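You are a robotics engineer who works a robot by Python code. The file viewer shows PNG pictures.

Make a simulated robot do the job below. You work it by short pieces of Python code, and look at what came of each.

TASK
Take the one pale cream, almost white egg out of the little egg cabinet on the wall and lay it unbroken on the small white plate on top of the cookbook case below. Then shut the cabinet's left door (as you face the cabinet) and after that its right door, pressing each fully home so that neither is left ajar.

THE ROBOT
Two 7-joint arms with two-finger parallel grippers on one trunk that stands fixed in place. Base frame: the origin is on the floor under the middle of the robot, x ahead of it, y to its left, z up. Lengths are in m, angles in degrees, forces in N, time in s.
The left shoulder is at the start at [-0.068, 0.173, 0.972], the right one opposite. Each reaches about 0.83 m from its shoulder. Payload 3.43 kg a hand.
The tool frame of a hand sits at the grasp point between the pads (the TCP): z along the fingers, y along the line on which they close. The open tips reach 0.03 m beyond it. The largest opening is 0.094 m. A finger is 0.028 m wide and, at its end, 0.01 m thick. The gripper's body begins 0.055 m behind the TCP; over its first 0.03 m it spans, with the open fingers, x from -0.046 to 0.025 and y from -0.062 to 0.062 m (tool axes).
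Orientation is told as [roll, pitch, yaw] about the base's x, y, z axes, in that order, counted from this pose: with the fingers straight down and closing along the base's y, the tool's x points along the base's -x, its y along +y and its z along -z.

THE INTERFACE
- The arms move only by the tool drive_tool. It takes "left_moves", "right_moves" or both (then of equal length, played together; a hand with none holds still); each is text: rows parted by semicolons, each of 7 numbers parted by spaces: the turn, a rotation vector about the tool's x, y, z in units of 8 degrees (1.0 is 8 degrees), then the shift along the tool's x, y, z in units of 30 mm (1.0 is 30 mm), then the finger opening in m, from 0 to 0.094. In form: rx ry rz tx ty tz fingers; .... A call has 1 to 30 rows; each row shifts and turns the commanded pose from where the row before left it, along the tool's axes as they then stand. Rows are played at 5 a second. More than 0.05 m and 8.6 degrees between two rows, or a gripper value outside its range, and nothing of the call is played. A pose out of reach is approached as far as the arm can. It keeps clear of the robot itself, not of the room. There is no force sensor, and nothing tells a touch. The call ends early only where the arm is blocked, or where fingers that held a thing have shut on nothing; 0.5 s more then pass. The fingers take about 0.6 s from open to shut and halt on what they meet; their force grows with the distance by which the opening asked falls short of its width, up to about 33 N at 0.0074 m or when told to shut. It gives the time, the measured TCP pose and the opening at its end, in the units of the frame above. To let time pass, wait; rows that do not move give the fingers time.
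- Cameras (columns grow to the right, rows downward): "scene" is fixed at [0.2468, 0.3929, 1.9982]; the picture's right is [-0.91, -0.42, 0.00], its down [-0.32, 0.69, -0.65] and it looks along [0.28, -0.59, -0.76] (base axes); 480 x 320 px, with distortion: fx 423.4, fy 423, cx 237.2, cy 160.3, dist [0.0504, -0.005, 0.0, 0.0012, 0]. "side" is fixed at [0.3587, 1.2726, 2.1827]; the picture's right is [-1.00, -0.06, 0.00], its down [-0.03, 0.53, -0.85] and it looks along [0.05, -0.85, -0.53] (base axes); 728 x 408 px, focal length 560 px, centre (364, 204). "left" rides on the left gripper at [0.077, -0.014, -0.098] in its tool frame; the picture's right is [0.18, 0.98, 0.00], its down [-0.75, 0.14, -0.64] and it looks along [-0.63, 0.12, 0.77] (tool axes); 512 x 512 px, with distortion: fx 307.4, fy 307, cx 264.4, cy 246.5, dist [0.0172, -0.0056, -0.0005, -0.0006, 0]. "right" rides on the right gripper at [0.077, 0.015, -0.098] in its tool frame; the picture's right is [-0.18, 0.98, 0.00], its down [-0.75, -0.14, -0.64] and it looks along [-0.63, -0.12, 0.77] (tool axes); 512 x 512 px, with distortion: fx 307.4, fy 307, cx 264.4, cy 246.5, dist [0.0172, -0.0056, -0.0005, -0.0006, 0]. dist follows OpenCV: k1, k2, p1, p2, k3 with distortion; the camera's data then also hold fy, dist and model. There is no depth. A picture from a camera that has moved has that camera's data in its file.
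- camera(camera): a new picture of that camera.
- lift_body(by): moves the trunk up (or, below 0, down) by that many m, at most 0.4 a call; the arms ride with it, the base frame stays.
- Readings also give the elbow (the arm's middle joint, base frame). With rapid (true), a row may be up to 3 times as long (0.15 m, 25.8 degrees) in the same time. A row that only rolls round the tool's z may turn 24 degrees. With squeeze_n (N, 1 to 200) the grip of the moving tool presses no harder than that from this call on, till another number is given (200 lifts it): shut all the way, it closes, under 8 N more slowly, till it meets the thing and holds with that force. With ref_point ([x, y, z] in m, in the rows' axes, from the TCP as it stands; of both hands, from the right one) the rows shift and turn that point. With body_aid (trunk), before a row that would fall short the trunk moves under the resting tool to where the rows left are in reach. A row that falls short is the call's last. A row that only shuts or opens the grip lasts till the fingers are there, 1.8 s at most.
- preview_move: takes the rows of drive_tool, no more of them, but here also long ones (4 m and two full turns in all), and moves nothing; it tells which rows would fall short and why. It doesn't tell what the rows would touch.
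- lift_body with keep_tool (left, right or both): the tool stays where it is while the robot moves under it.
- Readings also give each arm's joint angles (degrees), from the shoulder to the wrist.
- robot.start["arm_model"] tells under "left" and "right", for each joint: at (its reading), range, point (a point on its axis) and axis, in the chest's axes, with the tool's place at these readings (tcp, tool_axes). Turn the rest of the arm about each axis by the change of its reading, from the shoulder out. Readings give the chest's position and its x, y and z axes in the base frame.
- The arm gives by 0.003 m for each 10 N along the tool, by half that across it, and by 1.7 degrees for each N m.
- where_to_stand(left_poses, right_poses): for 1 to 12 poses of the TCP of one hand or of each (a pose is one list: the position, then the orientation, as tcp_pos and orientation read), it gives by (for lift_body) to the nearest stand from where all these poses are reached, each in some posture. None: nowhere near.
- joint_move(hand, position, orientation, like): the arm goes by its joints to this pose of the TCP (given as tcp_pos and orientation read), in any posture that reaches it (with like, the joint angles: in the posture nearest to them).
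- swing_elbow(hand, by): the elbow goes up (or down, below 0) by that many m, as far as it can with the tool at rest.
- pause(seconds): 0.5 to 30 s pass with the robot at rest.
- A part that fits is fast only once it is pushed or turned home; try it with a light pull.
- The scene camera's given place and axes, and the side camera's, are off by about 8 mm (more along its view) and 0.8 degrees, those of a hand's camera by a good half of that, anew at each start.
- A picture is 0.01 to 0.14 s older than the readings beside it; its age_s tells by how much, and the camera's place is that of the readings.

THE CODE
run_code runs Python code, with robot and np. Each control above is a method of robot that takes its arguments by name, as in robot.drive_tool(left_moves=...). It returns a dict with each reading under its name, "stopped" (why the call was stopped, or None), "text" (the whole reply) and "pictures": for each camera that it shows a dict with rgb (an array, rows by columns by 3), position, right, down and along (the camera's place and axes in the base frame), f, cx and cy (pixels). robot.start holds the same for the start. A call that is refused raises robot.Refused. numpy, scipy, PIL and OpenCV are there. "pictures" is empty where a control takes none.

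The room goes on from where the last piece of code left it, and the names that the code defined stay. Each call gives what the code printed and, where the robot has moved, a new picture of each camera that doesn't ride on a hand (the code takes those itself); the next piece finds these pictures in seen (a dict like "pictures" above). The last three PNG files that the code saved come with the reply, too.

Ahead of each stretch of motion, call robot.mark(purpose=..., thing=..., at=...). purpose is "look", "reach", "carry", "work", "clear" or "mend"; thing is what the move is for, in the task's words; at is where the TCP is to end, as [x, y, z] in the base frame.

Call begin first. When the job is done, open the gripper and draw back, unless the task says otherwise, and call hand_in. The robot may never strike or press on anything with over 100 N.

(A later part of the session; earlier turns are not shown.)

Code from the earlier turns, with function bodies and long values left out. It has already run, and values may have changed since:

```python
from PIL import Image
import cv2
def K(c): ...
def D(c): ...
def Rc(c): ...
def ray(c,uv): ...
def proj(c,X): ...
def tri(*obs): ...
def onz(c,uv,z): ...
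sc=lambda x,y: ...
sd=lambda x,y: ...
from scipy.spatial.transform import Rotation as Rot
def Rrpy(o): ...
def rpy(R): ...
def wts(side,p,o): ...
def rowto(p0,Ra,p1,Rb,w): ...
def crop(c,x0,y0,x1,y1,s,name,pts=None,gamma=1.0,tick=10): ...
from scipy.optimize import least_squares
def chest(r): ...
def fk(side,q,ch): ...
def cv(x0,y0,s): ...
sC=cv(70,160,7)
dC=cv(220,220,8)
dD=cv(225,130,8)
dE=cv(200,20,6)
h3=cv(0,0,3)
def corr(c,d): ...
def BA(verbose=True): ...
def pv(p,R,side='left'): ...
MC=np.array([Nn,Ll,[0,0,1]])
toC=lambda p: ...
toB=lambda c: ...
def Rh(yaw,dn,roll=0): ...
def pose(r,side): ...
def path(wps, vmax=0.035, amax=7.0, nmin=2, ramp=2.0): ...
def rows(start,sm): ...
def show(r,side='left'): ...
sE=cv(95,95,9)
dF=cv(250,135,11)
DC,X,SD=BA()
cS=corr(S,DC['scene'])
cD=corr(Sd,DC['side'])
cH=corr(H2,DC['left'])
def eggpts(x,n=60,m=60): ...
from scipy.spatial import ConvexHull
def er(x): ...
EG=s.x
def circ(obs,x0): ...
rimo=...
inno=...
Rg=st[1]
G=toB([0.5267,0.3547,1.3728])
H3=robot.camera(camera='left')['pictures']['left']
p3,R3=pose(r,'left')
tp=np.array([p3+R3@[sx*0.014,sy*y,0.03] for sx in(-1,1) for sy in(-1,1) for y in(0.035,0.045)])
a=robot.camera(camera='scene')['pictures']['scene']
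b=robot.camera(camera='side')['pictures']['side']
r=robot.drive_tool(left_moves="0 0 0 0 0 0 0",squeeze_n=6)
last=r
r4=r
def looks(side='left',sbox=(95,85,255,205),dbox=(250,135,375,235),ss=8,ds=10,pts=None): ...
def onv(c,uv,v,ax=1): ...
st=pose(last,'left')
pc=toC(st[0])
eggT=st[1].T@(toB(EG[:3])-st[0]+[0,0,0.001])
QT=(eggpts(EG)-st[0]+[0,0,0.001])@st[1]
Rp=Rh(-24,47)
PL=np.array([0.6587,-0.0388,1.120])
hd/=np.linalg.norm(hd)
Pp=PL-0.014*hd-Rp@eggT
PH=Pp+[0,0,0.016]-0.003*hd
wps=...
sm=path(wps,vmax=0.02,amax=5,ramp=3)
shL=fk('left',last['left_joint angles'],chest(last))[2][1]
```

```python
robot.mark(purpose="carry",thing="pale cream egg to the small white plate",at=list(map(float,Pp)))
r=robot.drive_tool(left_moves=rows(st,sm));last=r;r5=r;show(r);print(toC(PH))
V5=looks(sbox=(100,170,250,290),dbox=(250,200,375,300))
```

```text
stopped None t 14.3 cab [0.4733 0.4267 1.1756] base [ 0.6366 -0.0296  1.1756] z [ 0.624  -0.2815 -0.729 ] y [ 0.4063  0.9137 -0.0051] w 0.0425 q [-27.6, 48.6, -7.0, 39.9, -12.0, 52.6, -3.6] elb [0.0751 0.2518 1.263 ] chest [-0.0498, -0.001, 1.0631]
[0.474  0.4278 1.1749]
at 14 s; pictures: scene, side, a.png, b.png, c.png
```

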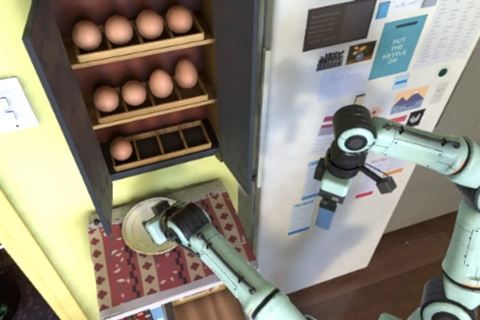

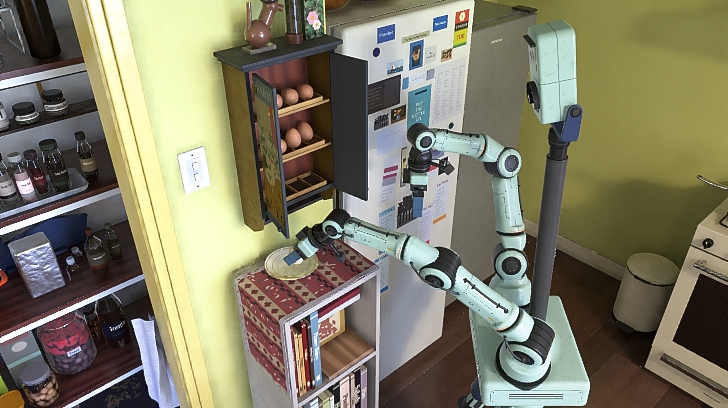

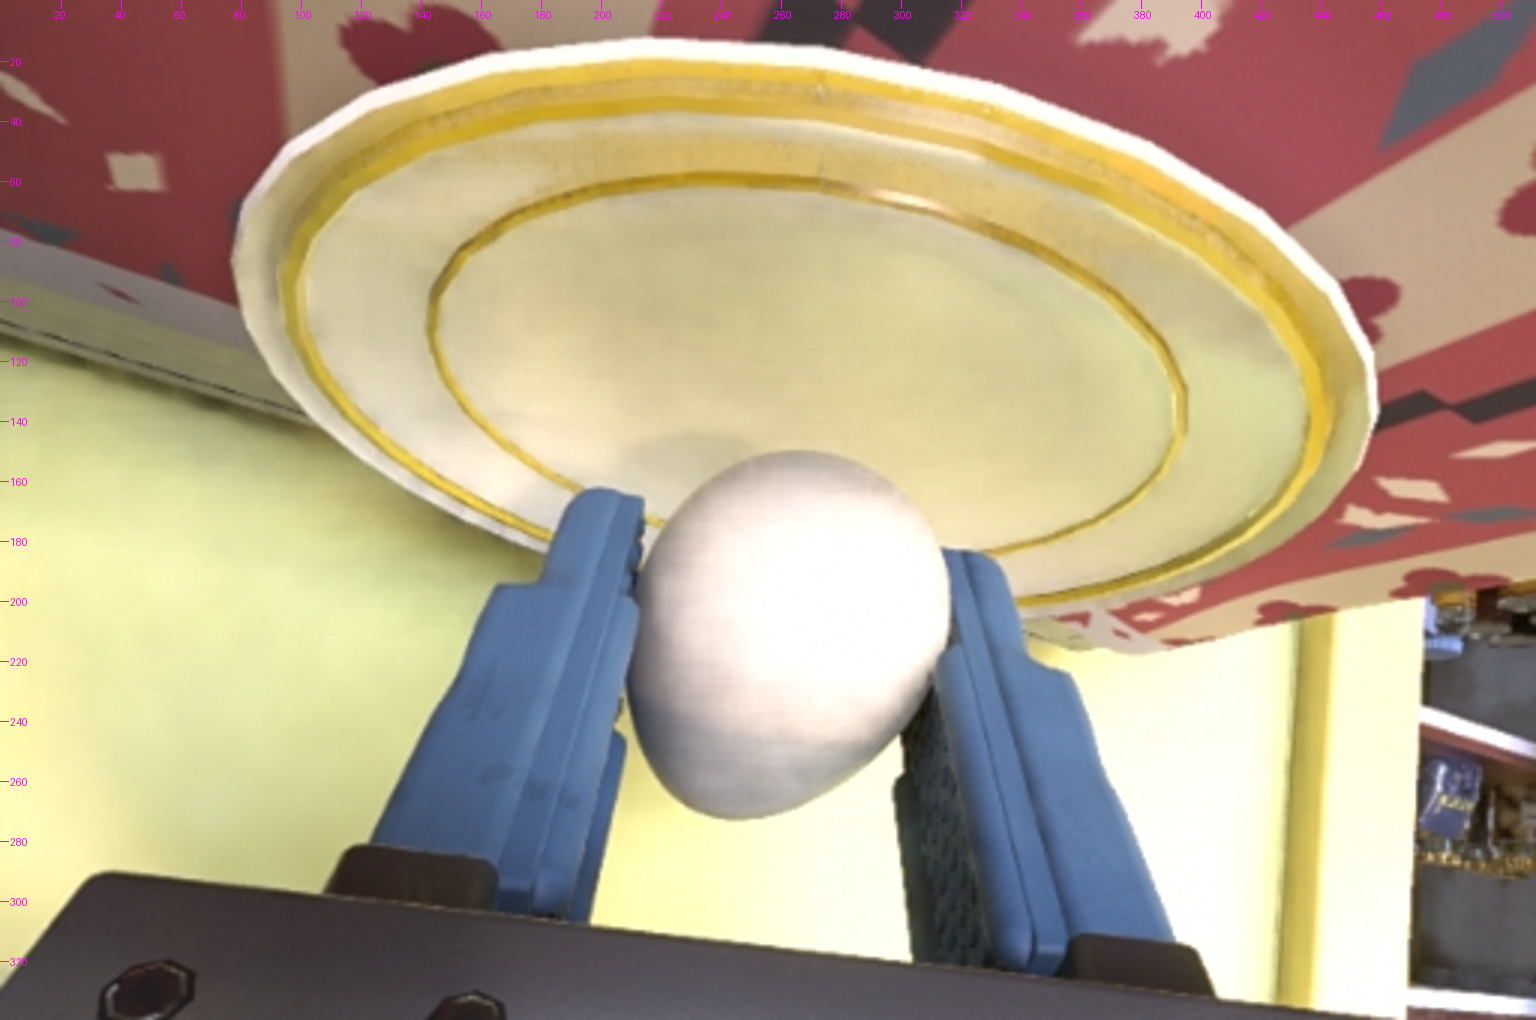

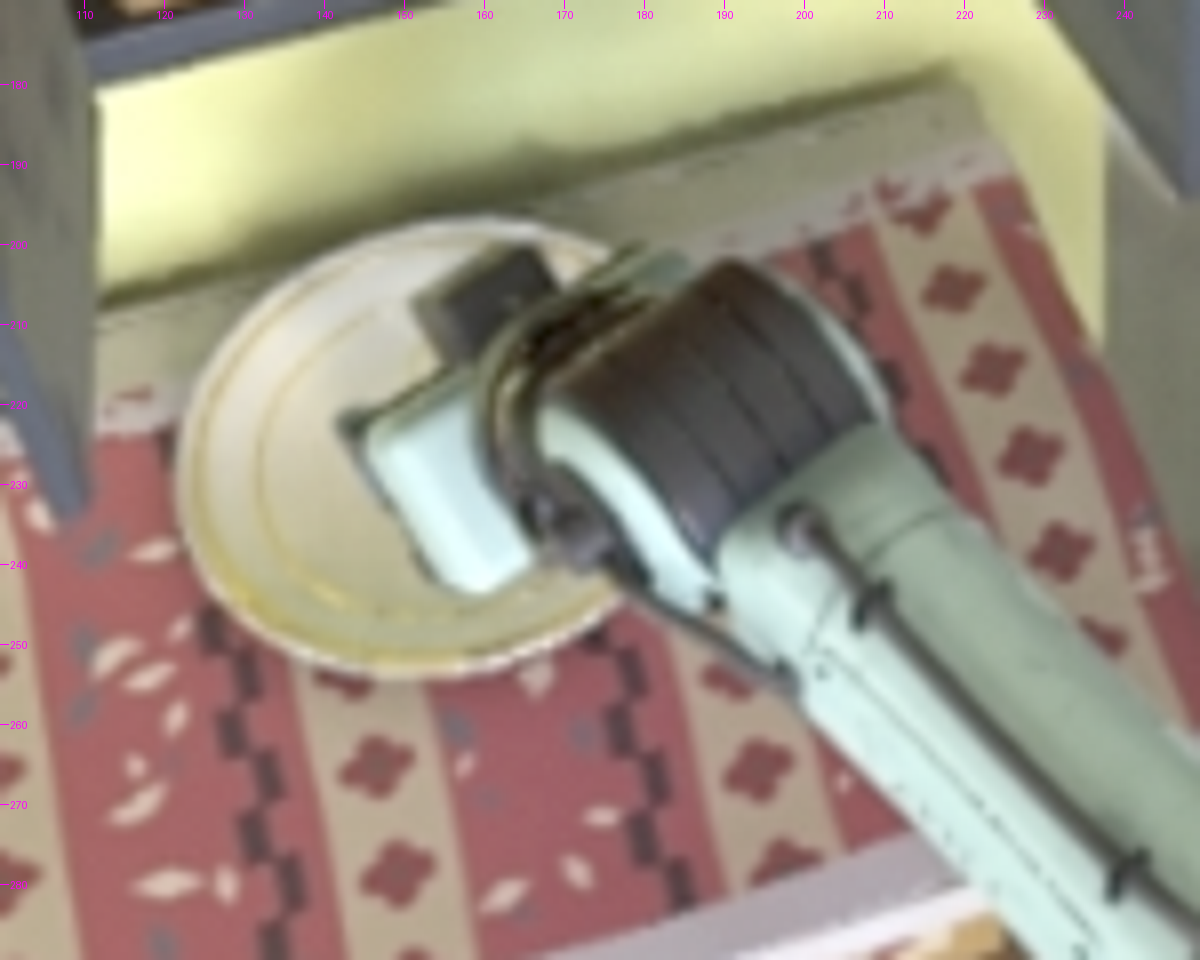

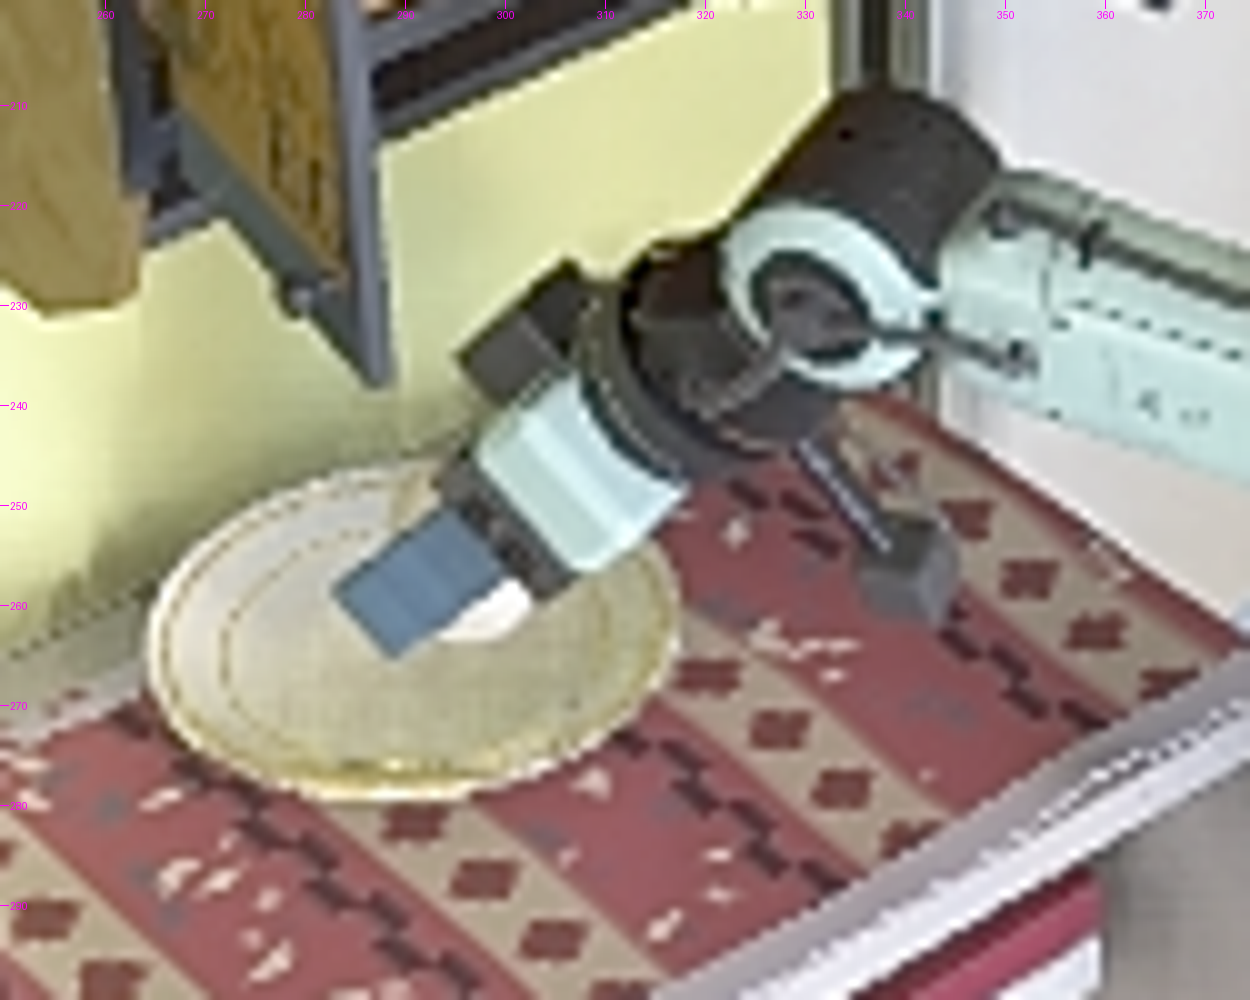

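```python
c5=corr(V5[0],DC['left']);p5,R5=pose(r5,'left')
rim5=[h3(*q) for q in[(232,262),(241,203),(283,147),(365,94),(485,55),(652,37),(825,45),(1000,84),(1150,146),(1265,215),(1338,283),(1374,352),(1379,413),(1360,467),(245,320),(275,378),(318,428),(440,509)]]
inn5=[h3(*q) for q in[(432,325),(462,252),(520,214),(600,189),(710,178),(820,185),(1020,238),(1095,282),(1150,331),(1182,400),(1172,458),(1135,498),(1070,533),(1000,552),(445,380),(485,430),(560,480)]]
for o,p in((rimo,rim5),(inno,inn5)):
    x,e=circ(o+[(c5,p)],[0.654,-0.035,1.125,0.07]);print(x,e)
sil=[(c5,[h3(*q) for q in[(800,450),(860,462),(910,497),(940,545),(950,600),(930,690),(900,735),(850,778),(790,810),(735,820),(685,803),(650,765),(630,700),(630,640),(645,568),(675,515),(730,468)]]),
     (corr(V5[2],DC['side']),[cv(250,200,10)(*q) for q in[(531,600),(520,627),(485,641),(445,637)]])]
def er2(x): return np.r_[er(x)*np.r_[np.ones(17),2*np.ones(4)],(x[5]-0.0294)/0.0006,(x[6]-0.0211)/0.0002,(x[7]-.146)/.03,(R5.T@(toB(x[:3])-p5)-eggT)/0.002]
ax0=MC@R5@pose(r4,'left')[1].T@toB(Rot.from_rotvec([EG[3],EG[4],0]).apply([0,0,1]));rv=np.cross([0,0,1],ax0);rv*=np.arccos(ax0[2])/np.linalg.norm(rv)
s=least_squares(er2,[*toC(p5+R5@eggT),rv[0],rv[1],*EG[5:]],x_scale=[.001]*3+[.1,.1,.001,.001,.05]);EG5=s.x
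print(EG5,rv,np.sqrt(np.mean(s.fun**2)),R5.T@(toB(EG5[:3])-p5));Q=eggpts(EG5);print('egg low',Q[Q[:,2].argmin()],'tip low',(p5+R5@[0.014,0,0.03])[2])
print('cloth',tri((c5,h3(136,172)),(cS,sC(930,606)),(cD,dC(906,382))),tri((c5,h3(1412,489)),(cS,sC(343,552))))
print(onz(c5,h3(136,172),1.1147),onz(cS,sC(930,411),1.1147),tri((c5,h3(136,172)),(cS,sC(930,411)),(cD,dC(829,264))))
a=V5[0]['rgb'][0:220,60:480].astype(float).mean(2);a=cv2.GaussianBlur(a,(0,0),1.2);a=np.clip((a-150)/80,0,1)*255
Image.fromarray(a.astype(np.uint8)).resize((1260,660),Image.BICUBIC).save('a.png')
```

```text
[ 0.6597 -0.0385  1.1306  0.0808] 0.707295184863189
[ 0.6593 -0.0385  1.124   0.0579] 0.45357179769692046
[ 0.4809  0.4297  1.1641 -0.0531  0.855   0.0292  0.021   0.1528] [-0.0472  0.7554  0.    ] 0.4175772357319761 [0.002  0.0001 0.014 ]
egg low [ 0.6391 -0.0276  1.138 ] tip low 1.1441478146278932
cloth (array([ 0.526 , -0.0069,  1.1669]), [0.0168, 0.0142, 0.0196]) (array([0.7051, 0.0466, 1.1251]), [0.0186, 0.0186])
[ 0.6028 -0.116   1.1147] [ 0.5705 -0.1111  1.1147] (array([ 0.5713, -0.0917,  1.1332]), [0.0134, 0.0118, 0.0044])
at 14 s; pictures: a.png
```

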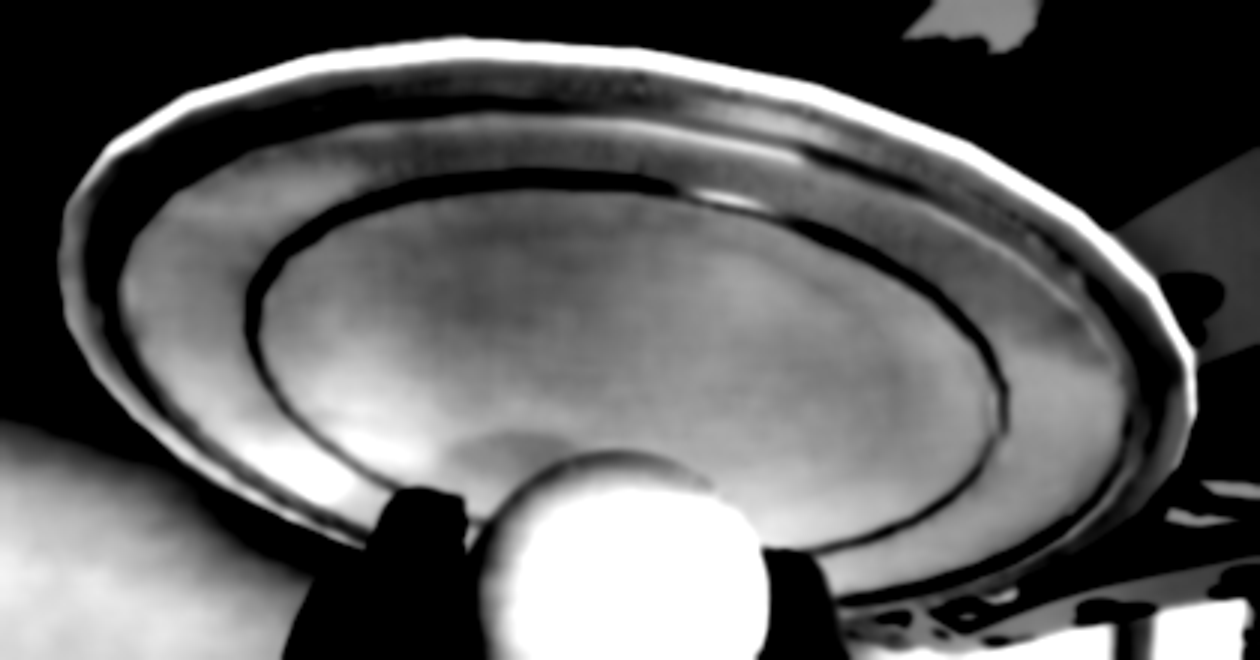

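```python
st=pose(last,'left')
dv=np.array([0,0,-0.019])+0.003*hd
sm=[(st[0]+f*dv,st[1],0) for f in(0.12,0.34,0.56,0.74,0.87,0.95,1.0)]
robot.mark(purpose="carry",thing="pale cream egg onto the small white plate",at=list(map(float,st[0]+dv)))
r=robot.drive_tool(left_moves=rows(st,sm));last=r;r6=r;show(r)
V6=looks(sbox=(100,170,250,290),dbox=(250,200,375,300))
```

```text
stopped None t 15.9 cab [0.4761 0.4259 1.1565] base [ 0.638  -0.0322  1.1565] z [ 0.627  -0.281  -0.7266] y [ 0.4052  0.9142 -0.0038] w 0.0425 q [-27.3, 48.4, -7.2, 44.0, -12.2, 48.6, -3.1] elb [0.0736 0.2532 1.2644] chest [-0.05, -0.001, 1.0631]
at 16 s; pictures: scene, side, a.png, b.png, c.png
```

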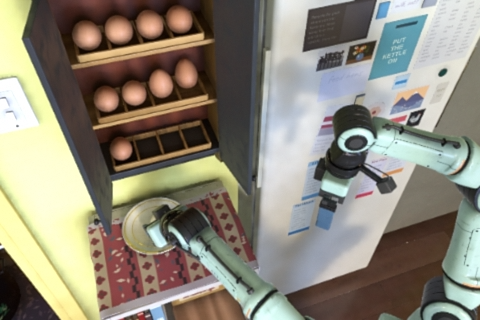

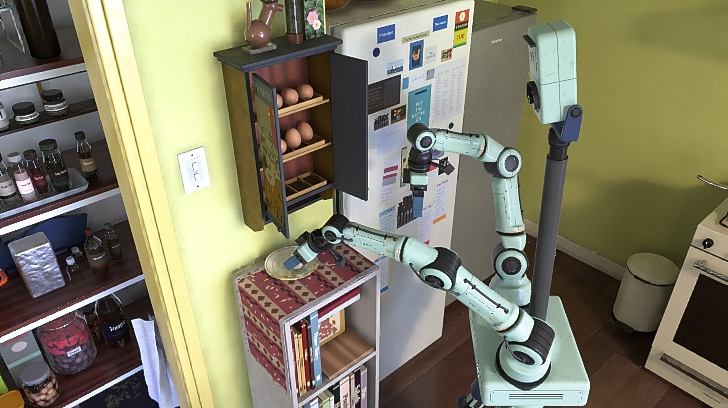

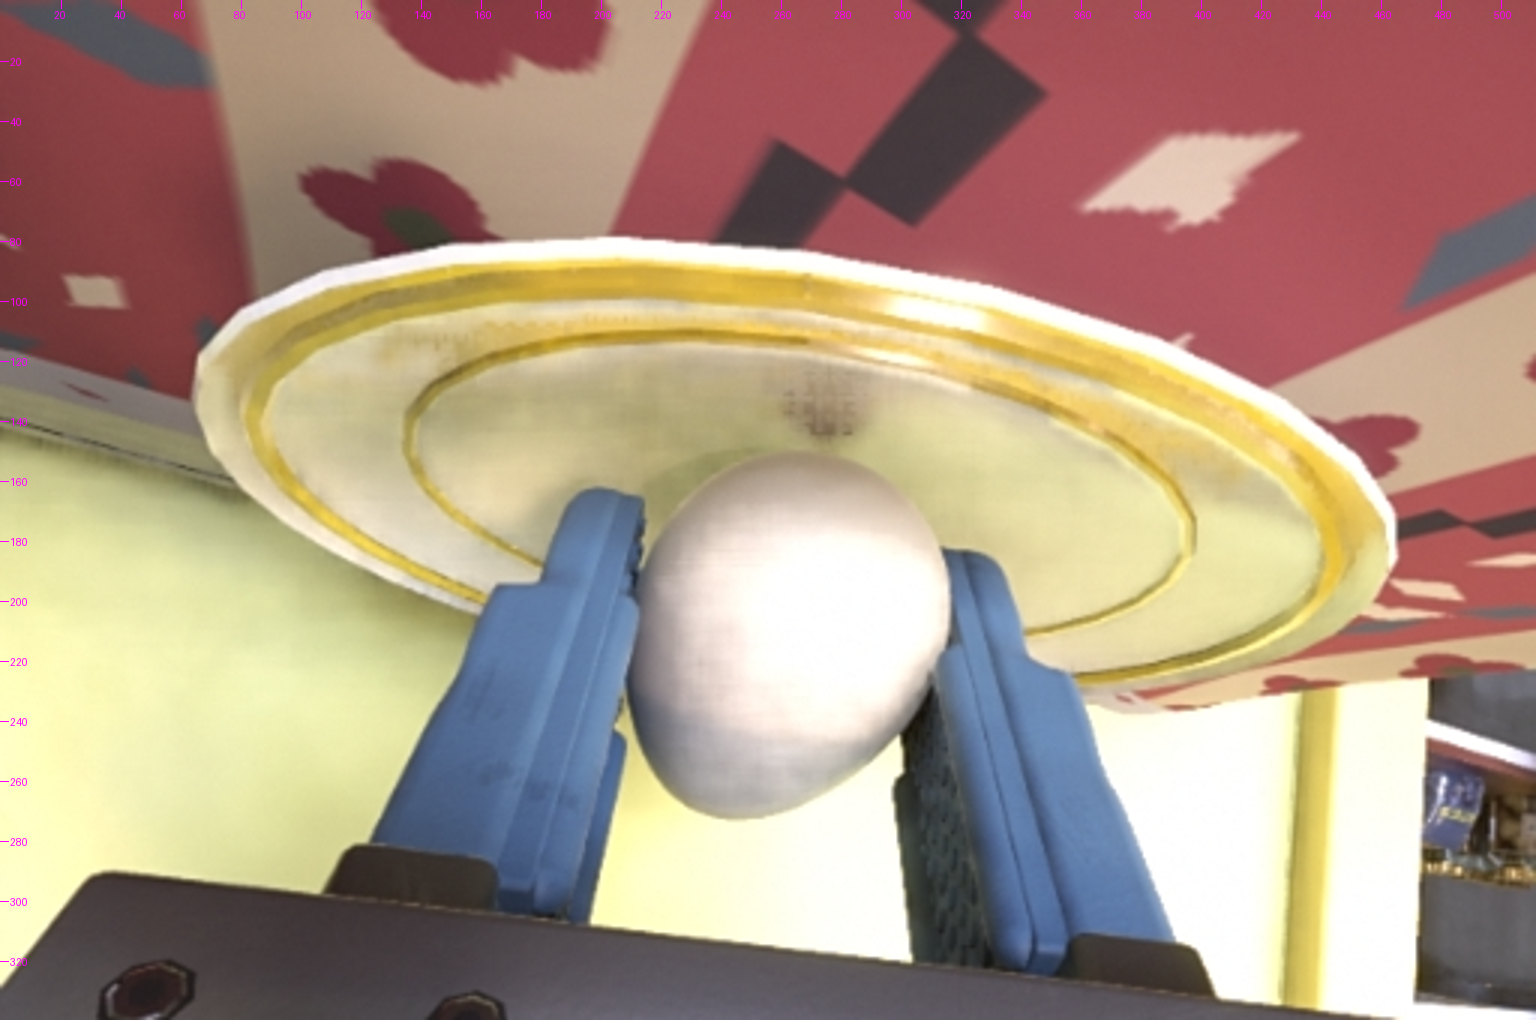

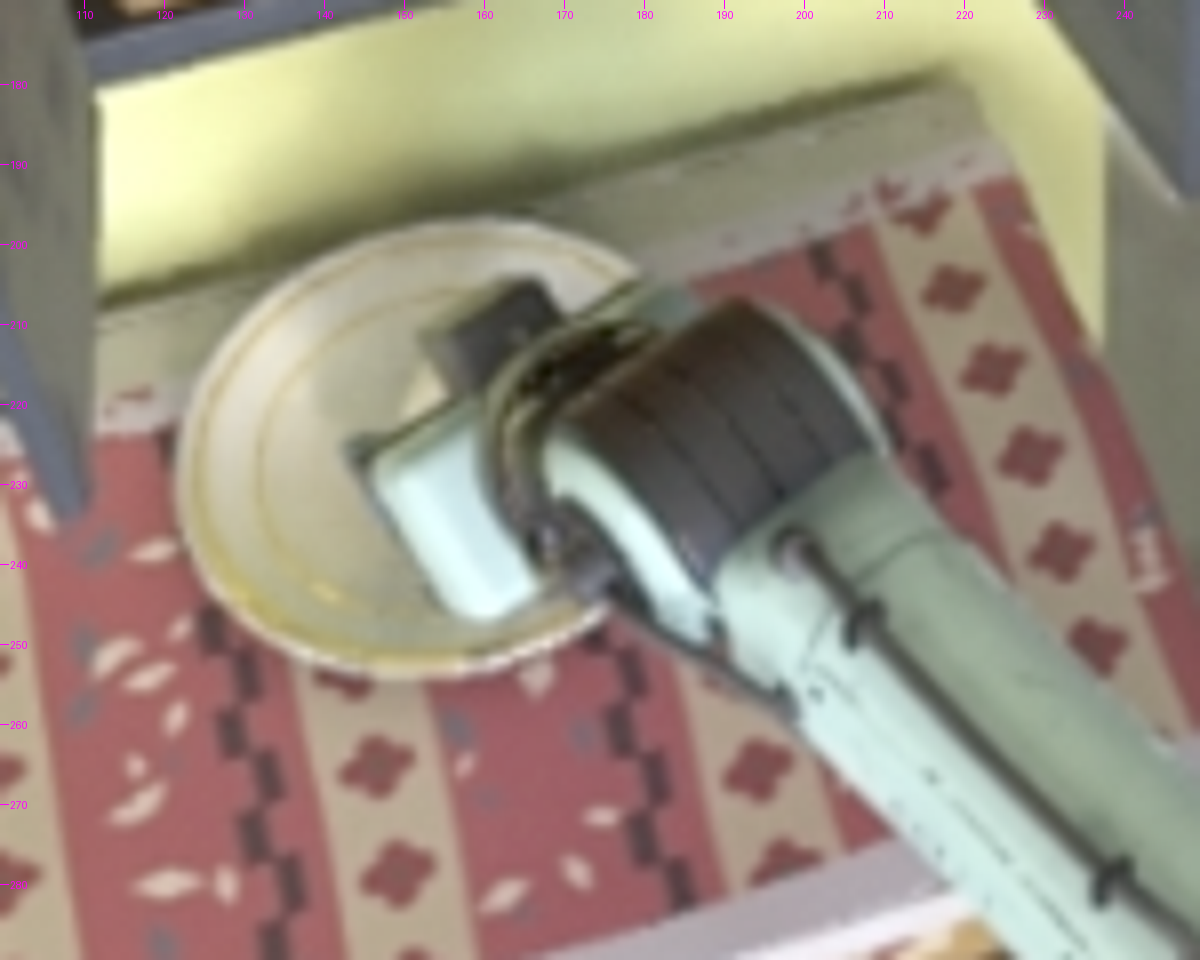

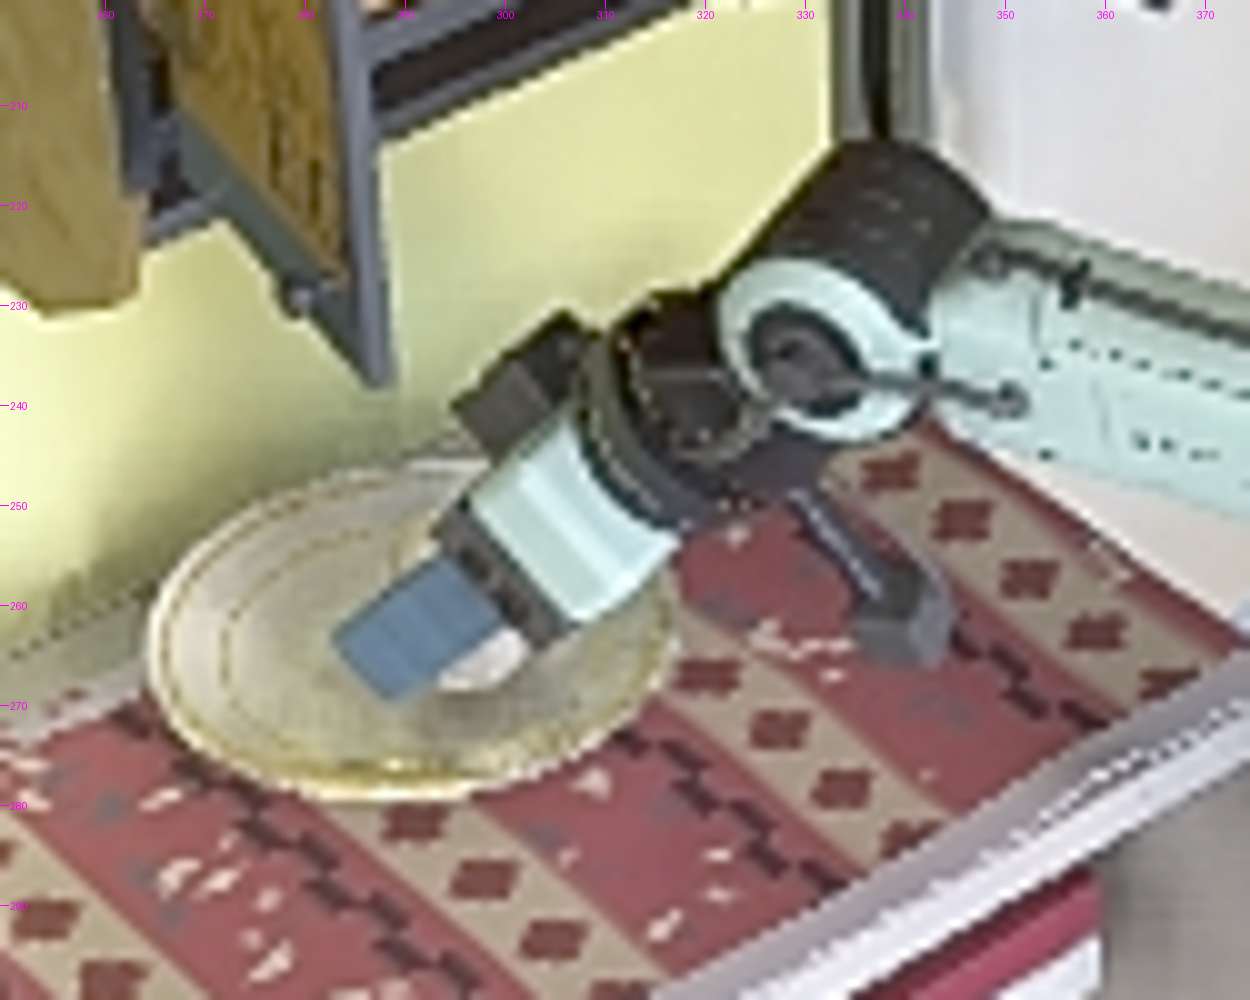

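```python
c6=corr(V6[0],DC['left']);p6,R6=pose(r6,'left')
def g(v): return v[0]['rgb'].astype(np.float32)
A,B=g(V5),g(V6)
def edge(I,x0,x1,y0,y1,chn=1):
    pr_=I[y0:y1,x0:x1,chn].mean(1);d=np.abs(np.diff(pr_));k=d.argmax();w=d[max(k-2,0):k+3];return y0+.5+(w*np.arange(max(k-2,0),k+3)[:len(w)]).sum()/w.sum()
for x in(225,235,245,260,275,288): print(x,edge(A,x,x+2,245,282,0).round(2),edge(B,x,x+2,245,282,0).round(2))
for x in(250,265,280): print(x,edge(A,x,x+2,143,160,2).round(2),edge(B,x,x+2,143,160,2).round(2))
o=[]
for I in(A,B):
    a=cv2.GaussianBlur(I[110:190,180:330].mean(2),(0,0),0.7);lo,hi=np.percentile(a[:45],[1,99]);o.append(np.clip((a-lo)/(hi-lo),0,1)*255)
Image.fromarray(np.vstack(o).astype(np.uint8)).resize((150*8,160*8),Image.BICUBIC).save('a.png')
inn6=[h3(*q) for q in[(409,440),(432,392),(490,359),(580,340),(700,333),(810,342),(1050,408),(1110,440),(1160,482),(1190,525),(1183,570),(1145,602),(1085,624),(1035,633),(425,483),(470,524),(530,560)]]
print(circ(inno+[(c6,inn6)],[0.654,-0.035,1.125,0.07]))
for r_ in(r5,r6): f=fk('left',r_['left_joint angles'],chest(r_));print(f[0],f[1][:,2])
```

```text
225 266.28 266.08
235 271.28 271.22
245 272.93 272.77
260 270.34 270.24
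275 263.38 263.03
288 254.33 254.23
250 151.66 149.07
265 149.66 149.52
280 151.8 144.42
(array([ 0.6599, -0.038 ,  1.1233,  0.0578]), np.float64(0.5334739500964303))
[ 0.6354 -0.0302  1.1751] [ 0.6235 -0.2825 -0.729 ]
[ 0.6378 -0.0325  1.1556] [ 0.6245 -0.2826 -0.7281]
at 16 s; pictures: a.png
```

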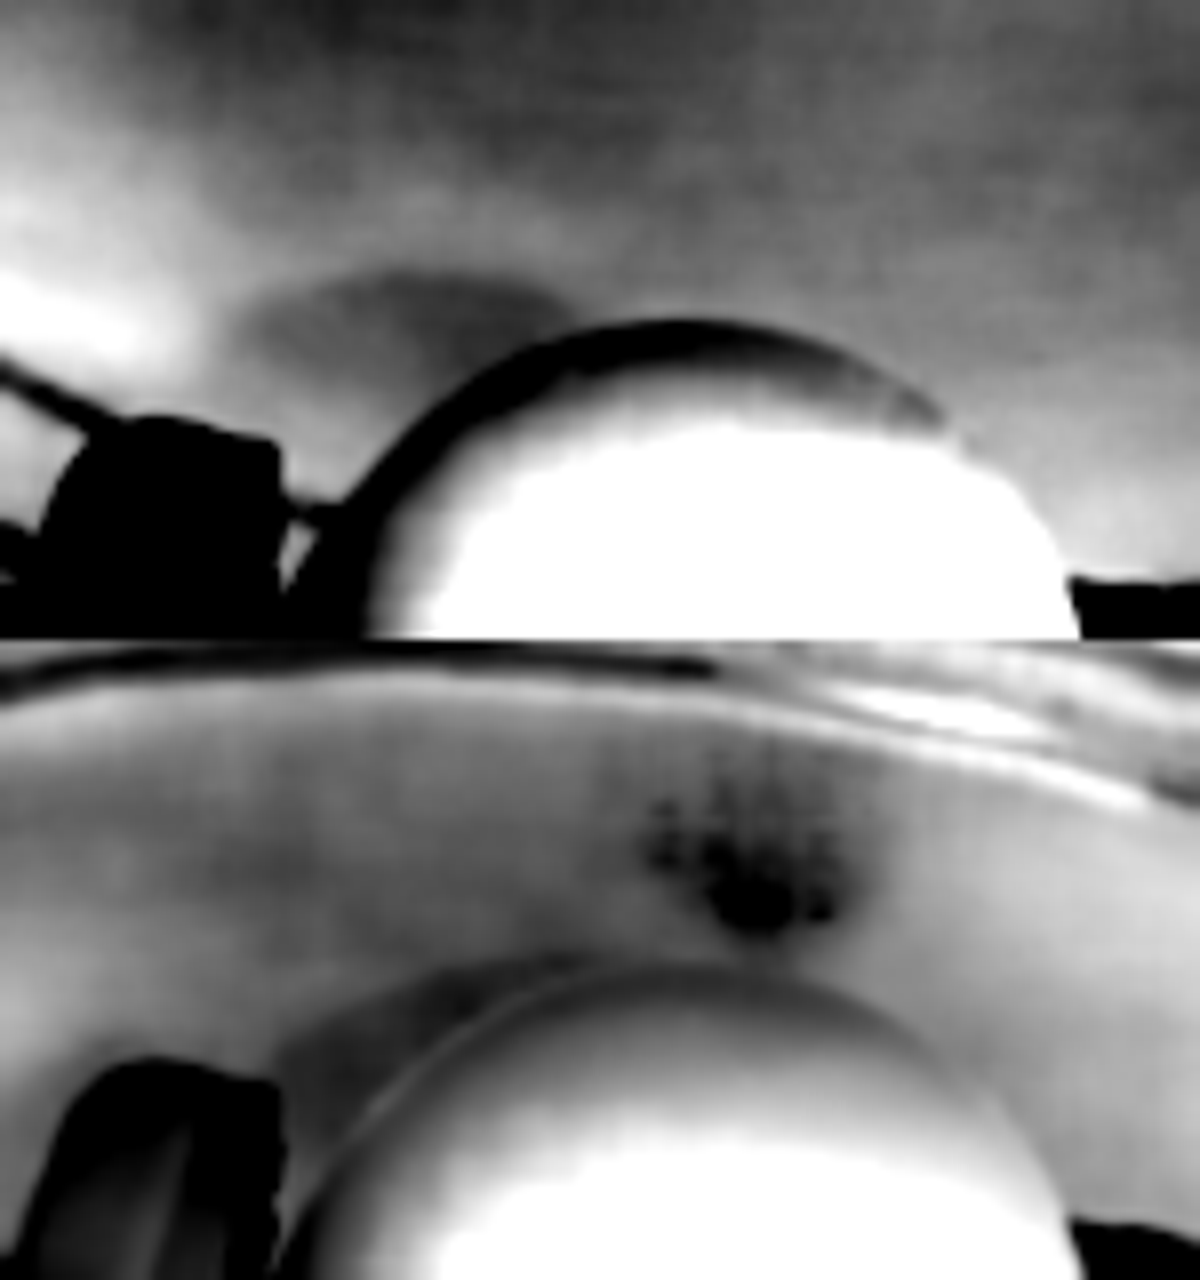

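```python
cc=cv(180,110,8)
sh5=[cc(*q) for q in[(570,303),(500,278),(420,271),(340,284),(280,303),(240,330)]]
sh6=[cc(x,y-640) for x,y in[(610,955),(530,958),(440,972),(360,1005),(290,1045)]]
Q5=eggpts(EG5);QT=(Q5-p5)@R5;Q6=QT@R6.T+p6
def fs(x,h=None):
    h=x[2] if h is None else h;o=[]
    for c,Q,uv,dh in((c5,Q5,sh5,0.0007),(c6,Q6,sh6,0)):
        Sx=Q+(Q[:,2:]-h-dh)*np.array([x[0],x[1],-1]);eq=ConvexHull(proj(c,Sx)).equations
        o+=list((np.array(uv)@eq[:,:2].T+eq[:,2]).max(1))
    return np.array(o)
s=least_squares(fs,[1,-1,1.118],x_scale=[.1,.1,.001]);print(s.x,s.fun,'egg low',Q6[:,2].min())
for h in np.arange(1.113,1.122,0.001):
    s=least_squares(lambda x:fs(x,h),[1,-1]);print(round(h,3),s.x,np.sqrt(np.mean(s.fun**2)))
```

```text
[ 1.719  -1.4521  1.1193] [-0.6276  0.0508  0.5812  0.4932  0.4325 -0.7053 -0.3815  0.1421  0.7344
 -0.0519 -0.921 ] egg low 1.118952047319247
1.113 [ 1.7837 -1.3323] 1.6678320921166208
1.114 [ 1.775  -1.3471] 1.4882089694342735
1.115 [ 1.7652 -1.3618] 1.2929428142610266
1.116 [ 1.7554 -1.3786] 1.0867448043579997
1.117 [ 1.7454 -1.3993] 0.8743479940702507
1.118 [ 1.7342 -1.4208] 0.676019853787226
1.119 [ 1.7224 -1.4443] 0.549556977631609
1.12 [ 1.711  -1.4734] 0.5964345037990358
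1.121 [ 1.6993 -1.5066] 0.8388739729192646
1.122 [ 1.6894 -1.5518] 1.2113462581241903
at 16 s; pictures: none, as the robot has not moved
```

```python
robot.mark(purpose="clear",thing="pale cream egg on the plate",at=list(map(float,p6)))
r=robot.drive_tool(left_moves='; '.join('0 0 0 0 0 0 %.4f'%w for w in(0.046,0.050,0.055,0.061,0.068)));last=r;r7=r;show(r)
V7=looks(sbox=(100,170,250,290),dbox=(250,200,375,300))
```

```text
stopped None t 17.5 cab [0.4761 0.4259 1.1562] base [ 0.638  -0.0321  1.1562] z [ 0.6249 -0.2794 -0.729 ] y [ 0.4057  0.914  -0.0025] w 0.0678 q [-27.4, 48.4, -7.3, 43.9, -12.3, 48.7, -3.1] elb [0.076  0.2516 1.2613] chest [-0.05, -0.001, 1.0631]
at 18 s; pictures: scene, side, a.png, b.png, c.png
```

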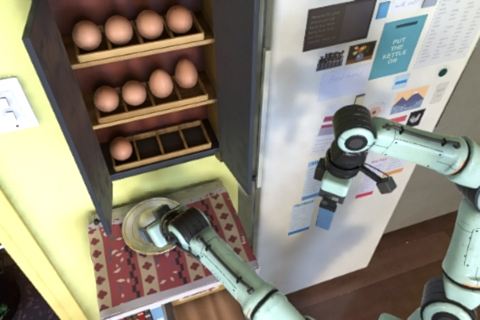

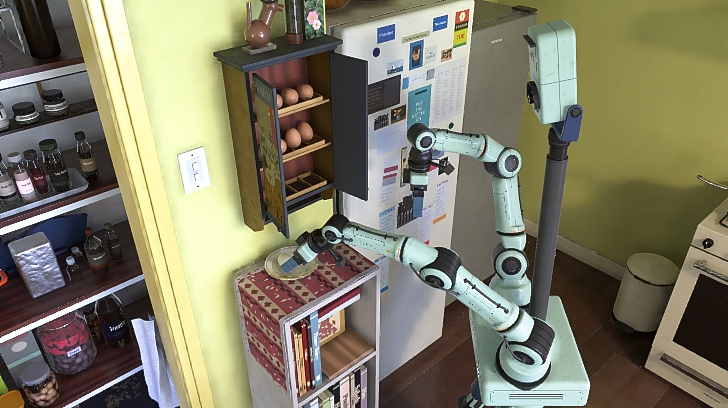

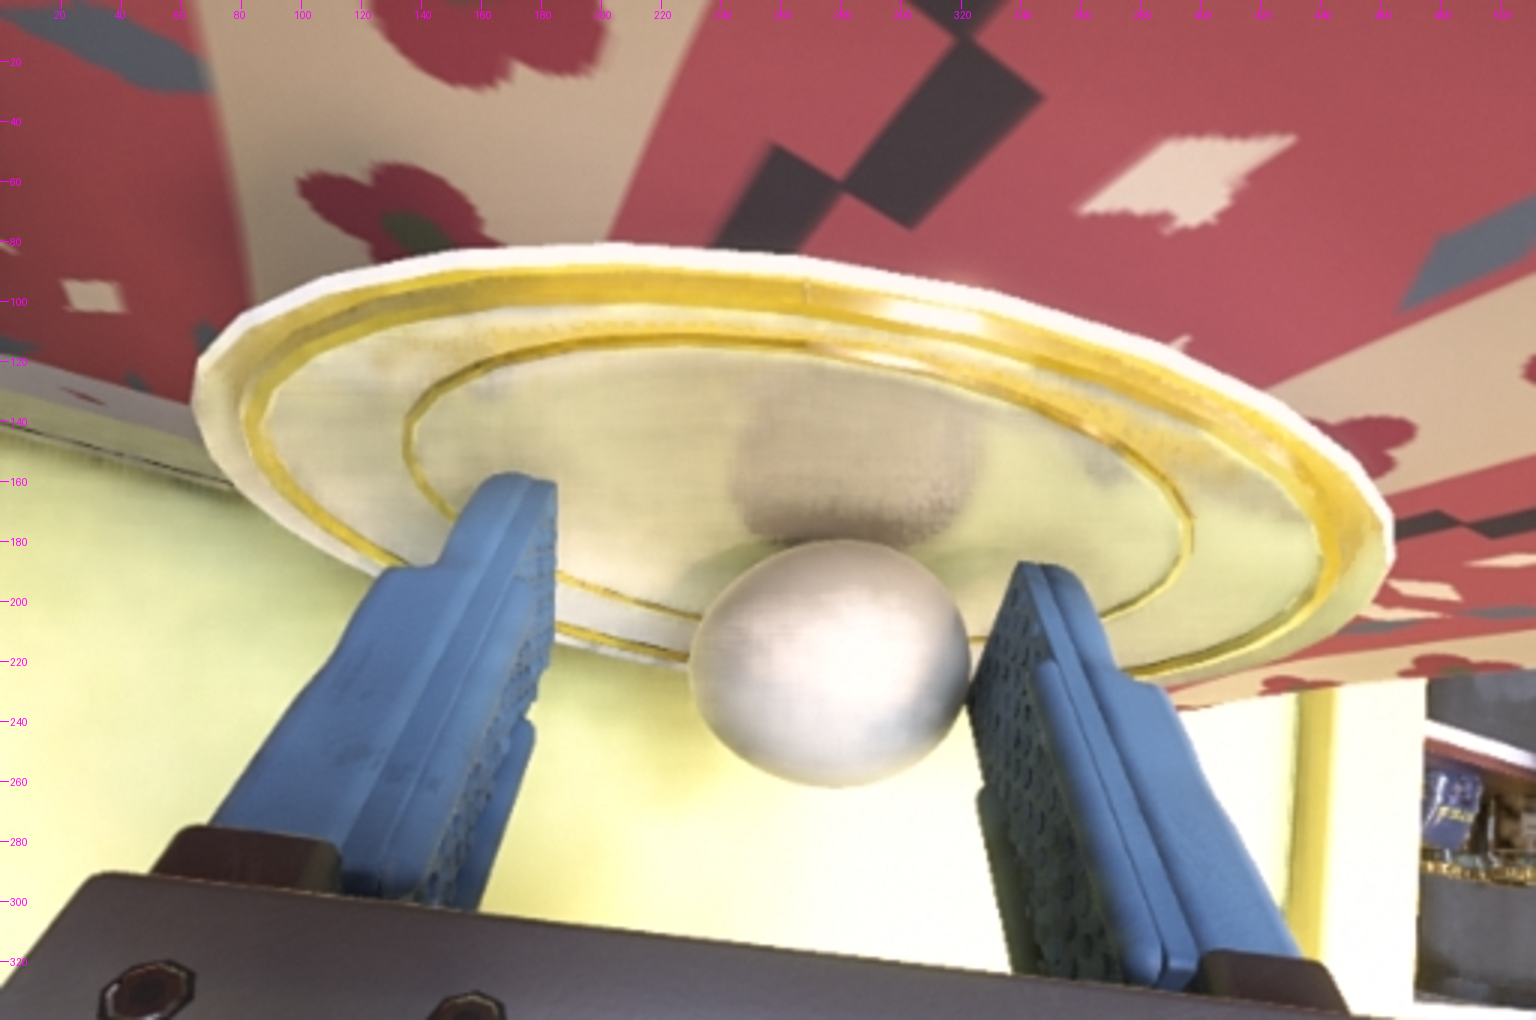

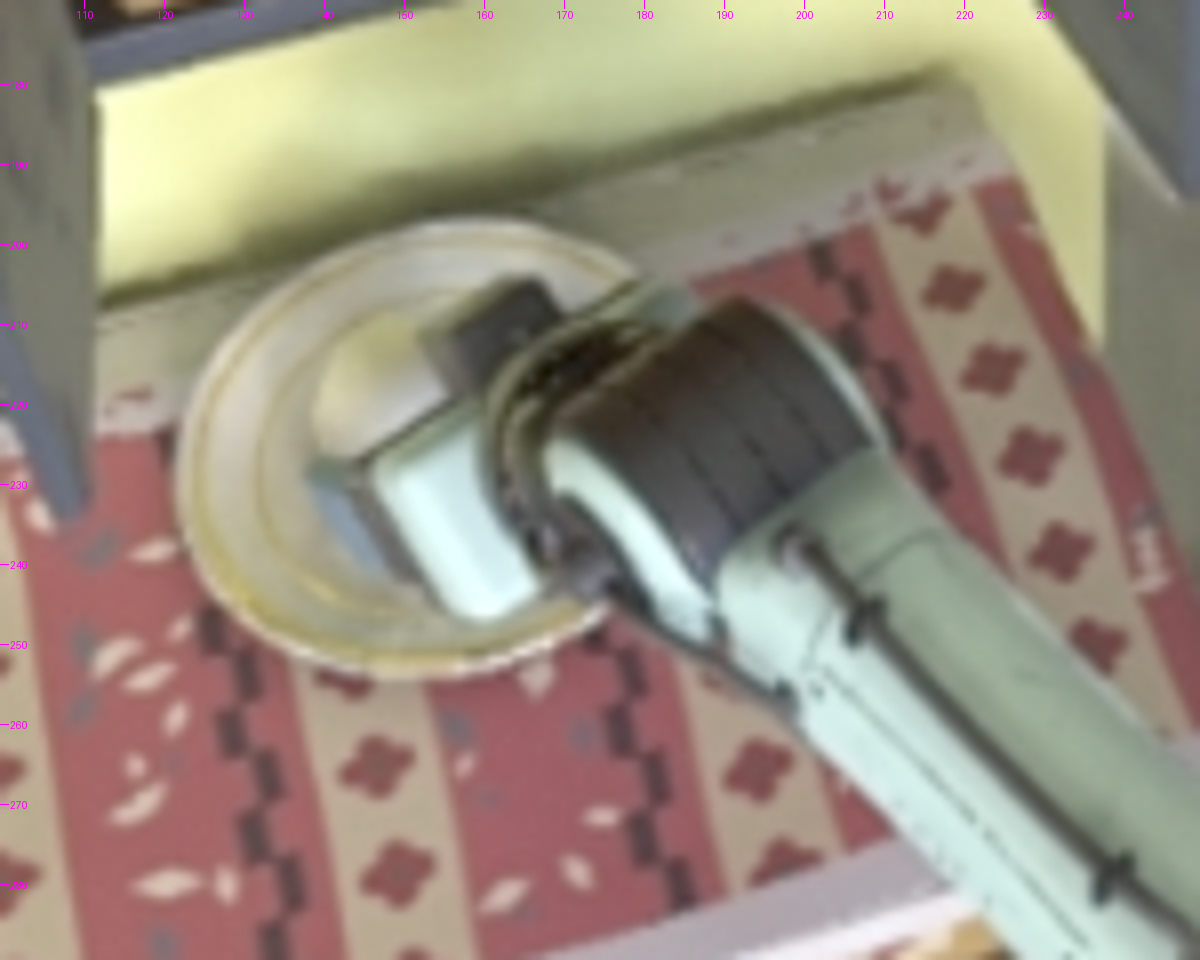

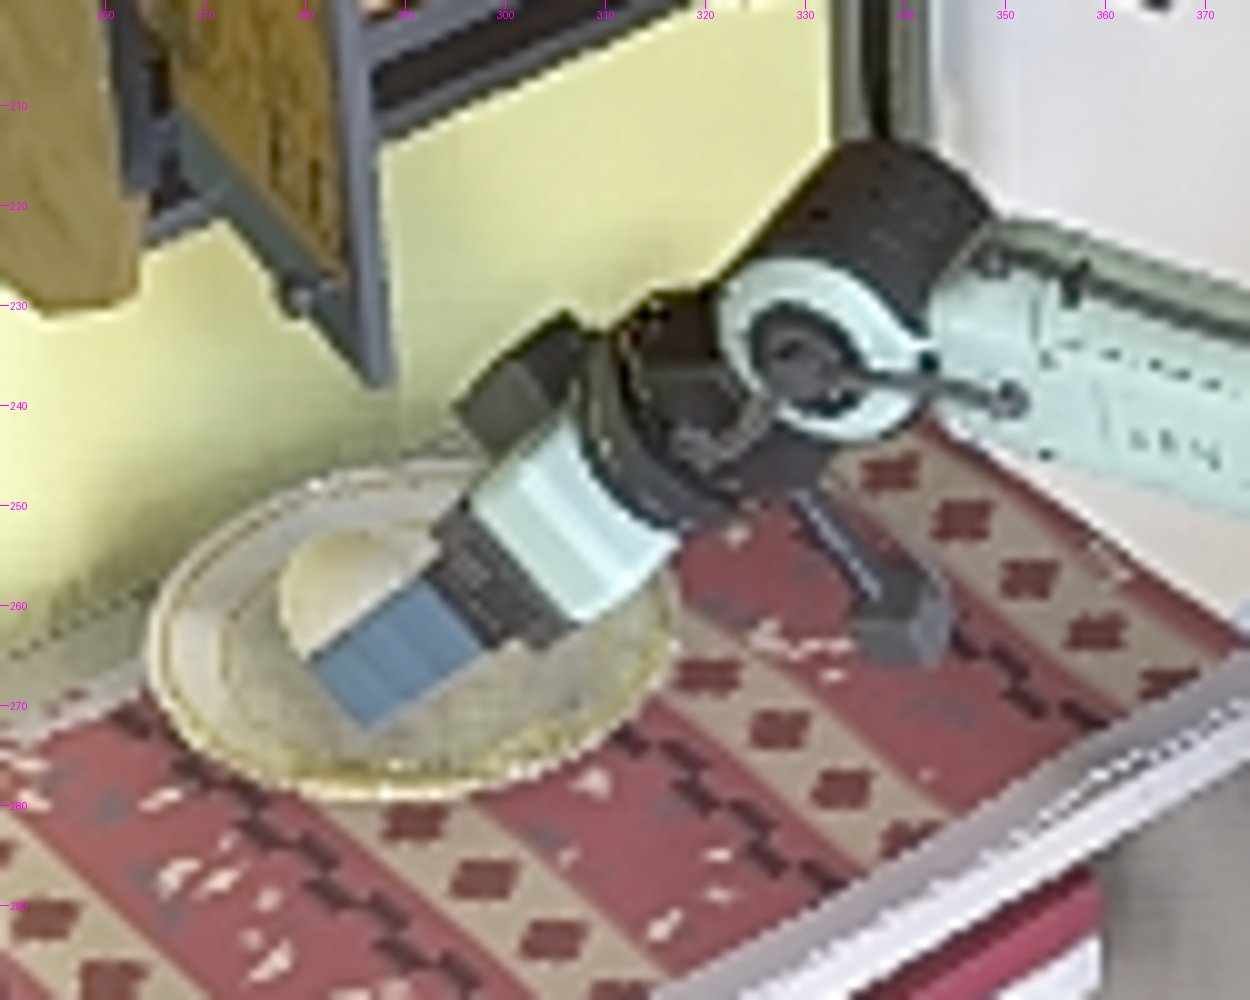

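```python
zb=1.333;zt=1.7377
print('L hinge-end bottom inner (scene)',toC(onz(cS,sE(160,788),zb)))
print('L tip bottom inner/outer (scene)',toC(onz(cS,sC(287,521),zb)),toC(onz(cS,sC(264,530),zb)))
print('L tip bottom inner/outer (side)',toC(onz(cD,dF(430,1140),zb)),toC(onz(cD,dF(405,1145),zb)))
print('L top hinge-end outer, inner (side)',toC(onz(cD,dE(312,320),zt)),toC(onz(cD,dE(326,317),zt)),'tip',toC(onz(cD,dE(439,412),zt)),toC(onz(cD,dE(454,408),zt)))
print('L outer bottom edge',toC(onz(cD,dF(245,960),zb)))
print('R top hinge',toC(onz(cD,dE(780,195),zt)),'tip',toC(onz(cD,dE(995,250),zt)),toC(onz(cD,dE(1006,246),zt)))
print('R bottom hinge',toC(onz(cH,h3(238,152),zb)),toC(onz(cH,h3(200,141),zb)),toC(onz(cH,h3(2,196),zb)),toC(onz(cH,h3(2,158),zb)),toC(onz(cD,dE(806,1002),zb)))
print('R tip',toC(onz(cS,sE(1378,898),zb)),toC(onz(cS,sE(1402,892),zb)),toC(onz(cD,dE(995,1086),zb)))
print('R knob',toC(onz(cS,sC(1287,128),1.3577)),'L knob',toC(X['Lknob']))
print('floor front: ',[toC(onz(cH,h3(*q),1.3428)) for q in[(250,196),(800,302),(1530,441)]])
c3=corr(H3,DC['left'])
print([toC(onz(c3,h3(*q),1.3448)) for q in[(2,552),(800,660),(1530,760)]])
print('R side front',onv(cH,h3(207,57),0.266),onv(cH,h3(118,41),0.254),onv(cH,h3(222,101),0.266))
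print('L side front',onv(cD,dF(135,925),0.518),onv(cD,dF(163,918),0.506))
crop(cS,0,0,280,250,5,'a.png',gamma=0.6)
crop(cH,0,0,512,340,3,'b.png',gamma=0.6,tick=20)
```

```text
L hinge-end bottom inner (scene) [0.4848 0.4971 1.333 ]
L tip bottom inner/outer (scene) [0.3647 0.519  1.333 ] [0.364 0.525 1.333]
L tip bottom inner/outer (side) [0.3627 0.5214 1.333 ] [0.3651 0.5269 1.333 ]
L top hinge-end outer, inner (side) [0.4829 0.5036 1.7377] [0.4821 0.4977 1.7377] tip [0.3671 0.5232 1.7377] [0.3667 0.5168 1.7377]
L outer bottom edge [0.4543 0.5111 1.333 ]
R top hinge [0.4806 0.2703 1.7377] tip [0.3641 0.2515 1.7377] [0.3648 0.2448 1.7377]
R bottom hinge [0.475  0.2748 1.333 ] [0.4769 0.2693 1.333 ] [0.4322 0.2709 1.333 ] [0.4467 0.2626 1.333 ] [0.4844 0.27   1.333 ]
R tip [0.3634 0.2523 1.333 ] [0.3632 0.2467 1.333 ] [0.3637 0.2533 1.333 ]
R knob [0.3801 0.2344 1.3577] L knob [0.3826 0.536  1.3577]
floor front:  [array([0.4961, 0.2662, 1.3428]), array([0.5001, 0.3545, 1.3428]), array([0.5031, 0.5025, 1.3428])]
[array([0.496 , 0.2874, 1.3448]), array([0.497 , 0.3495, 1.3448]), array([0.4976, 0.4223, 1.3448])]
R side front [0.49   0.266  1.3249] [0.4909 0.254  1.3254] [0.4924 0.266  1.3302]
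L side front [0.4933 0.518  1.327 ] [0.5001 0.506  1.3202]
at 18 s; pictures: a.png, b.png
```

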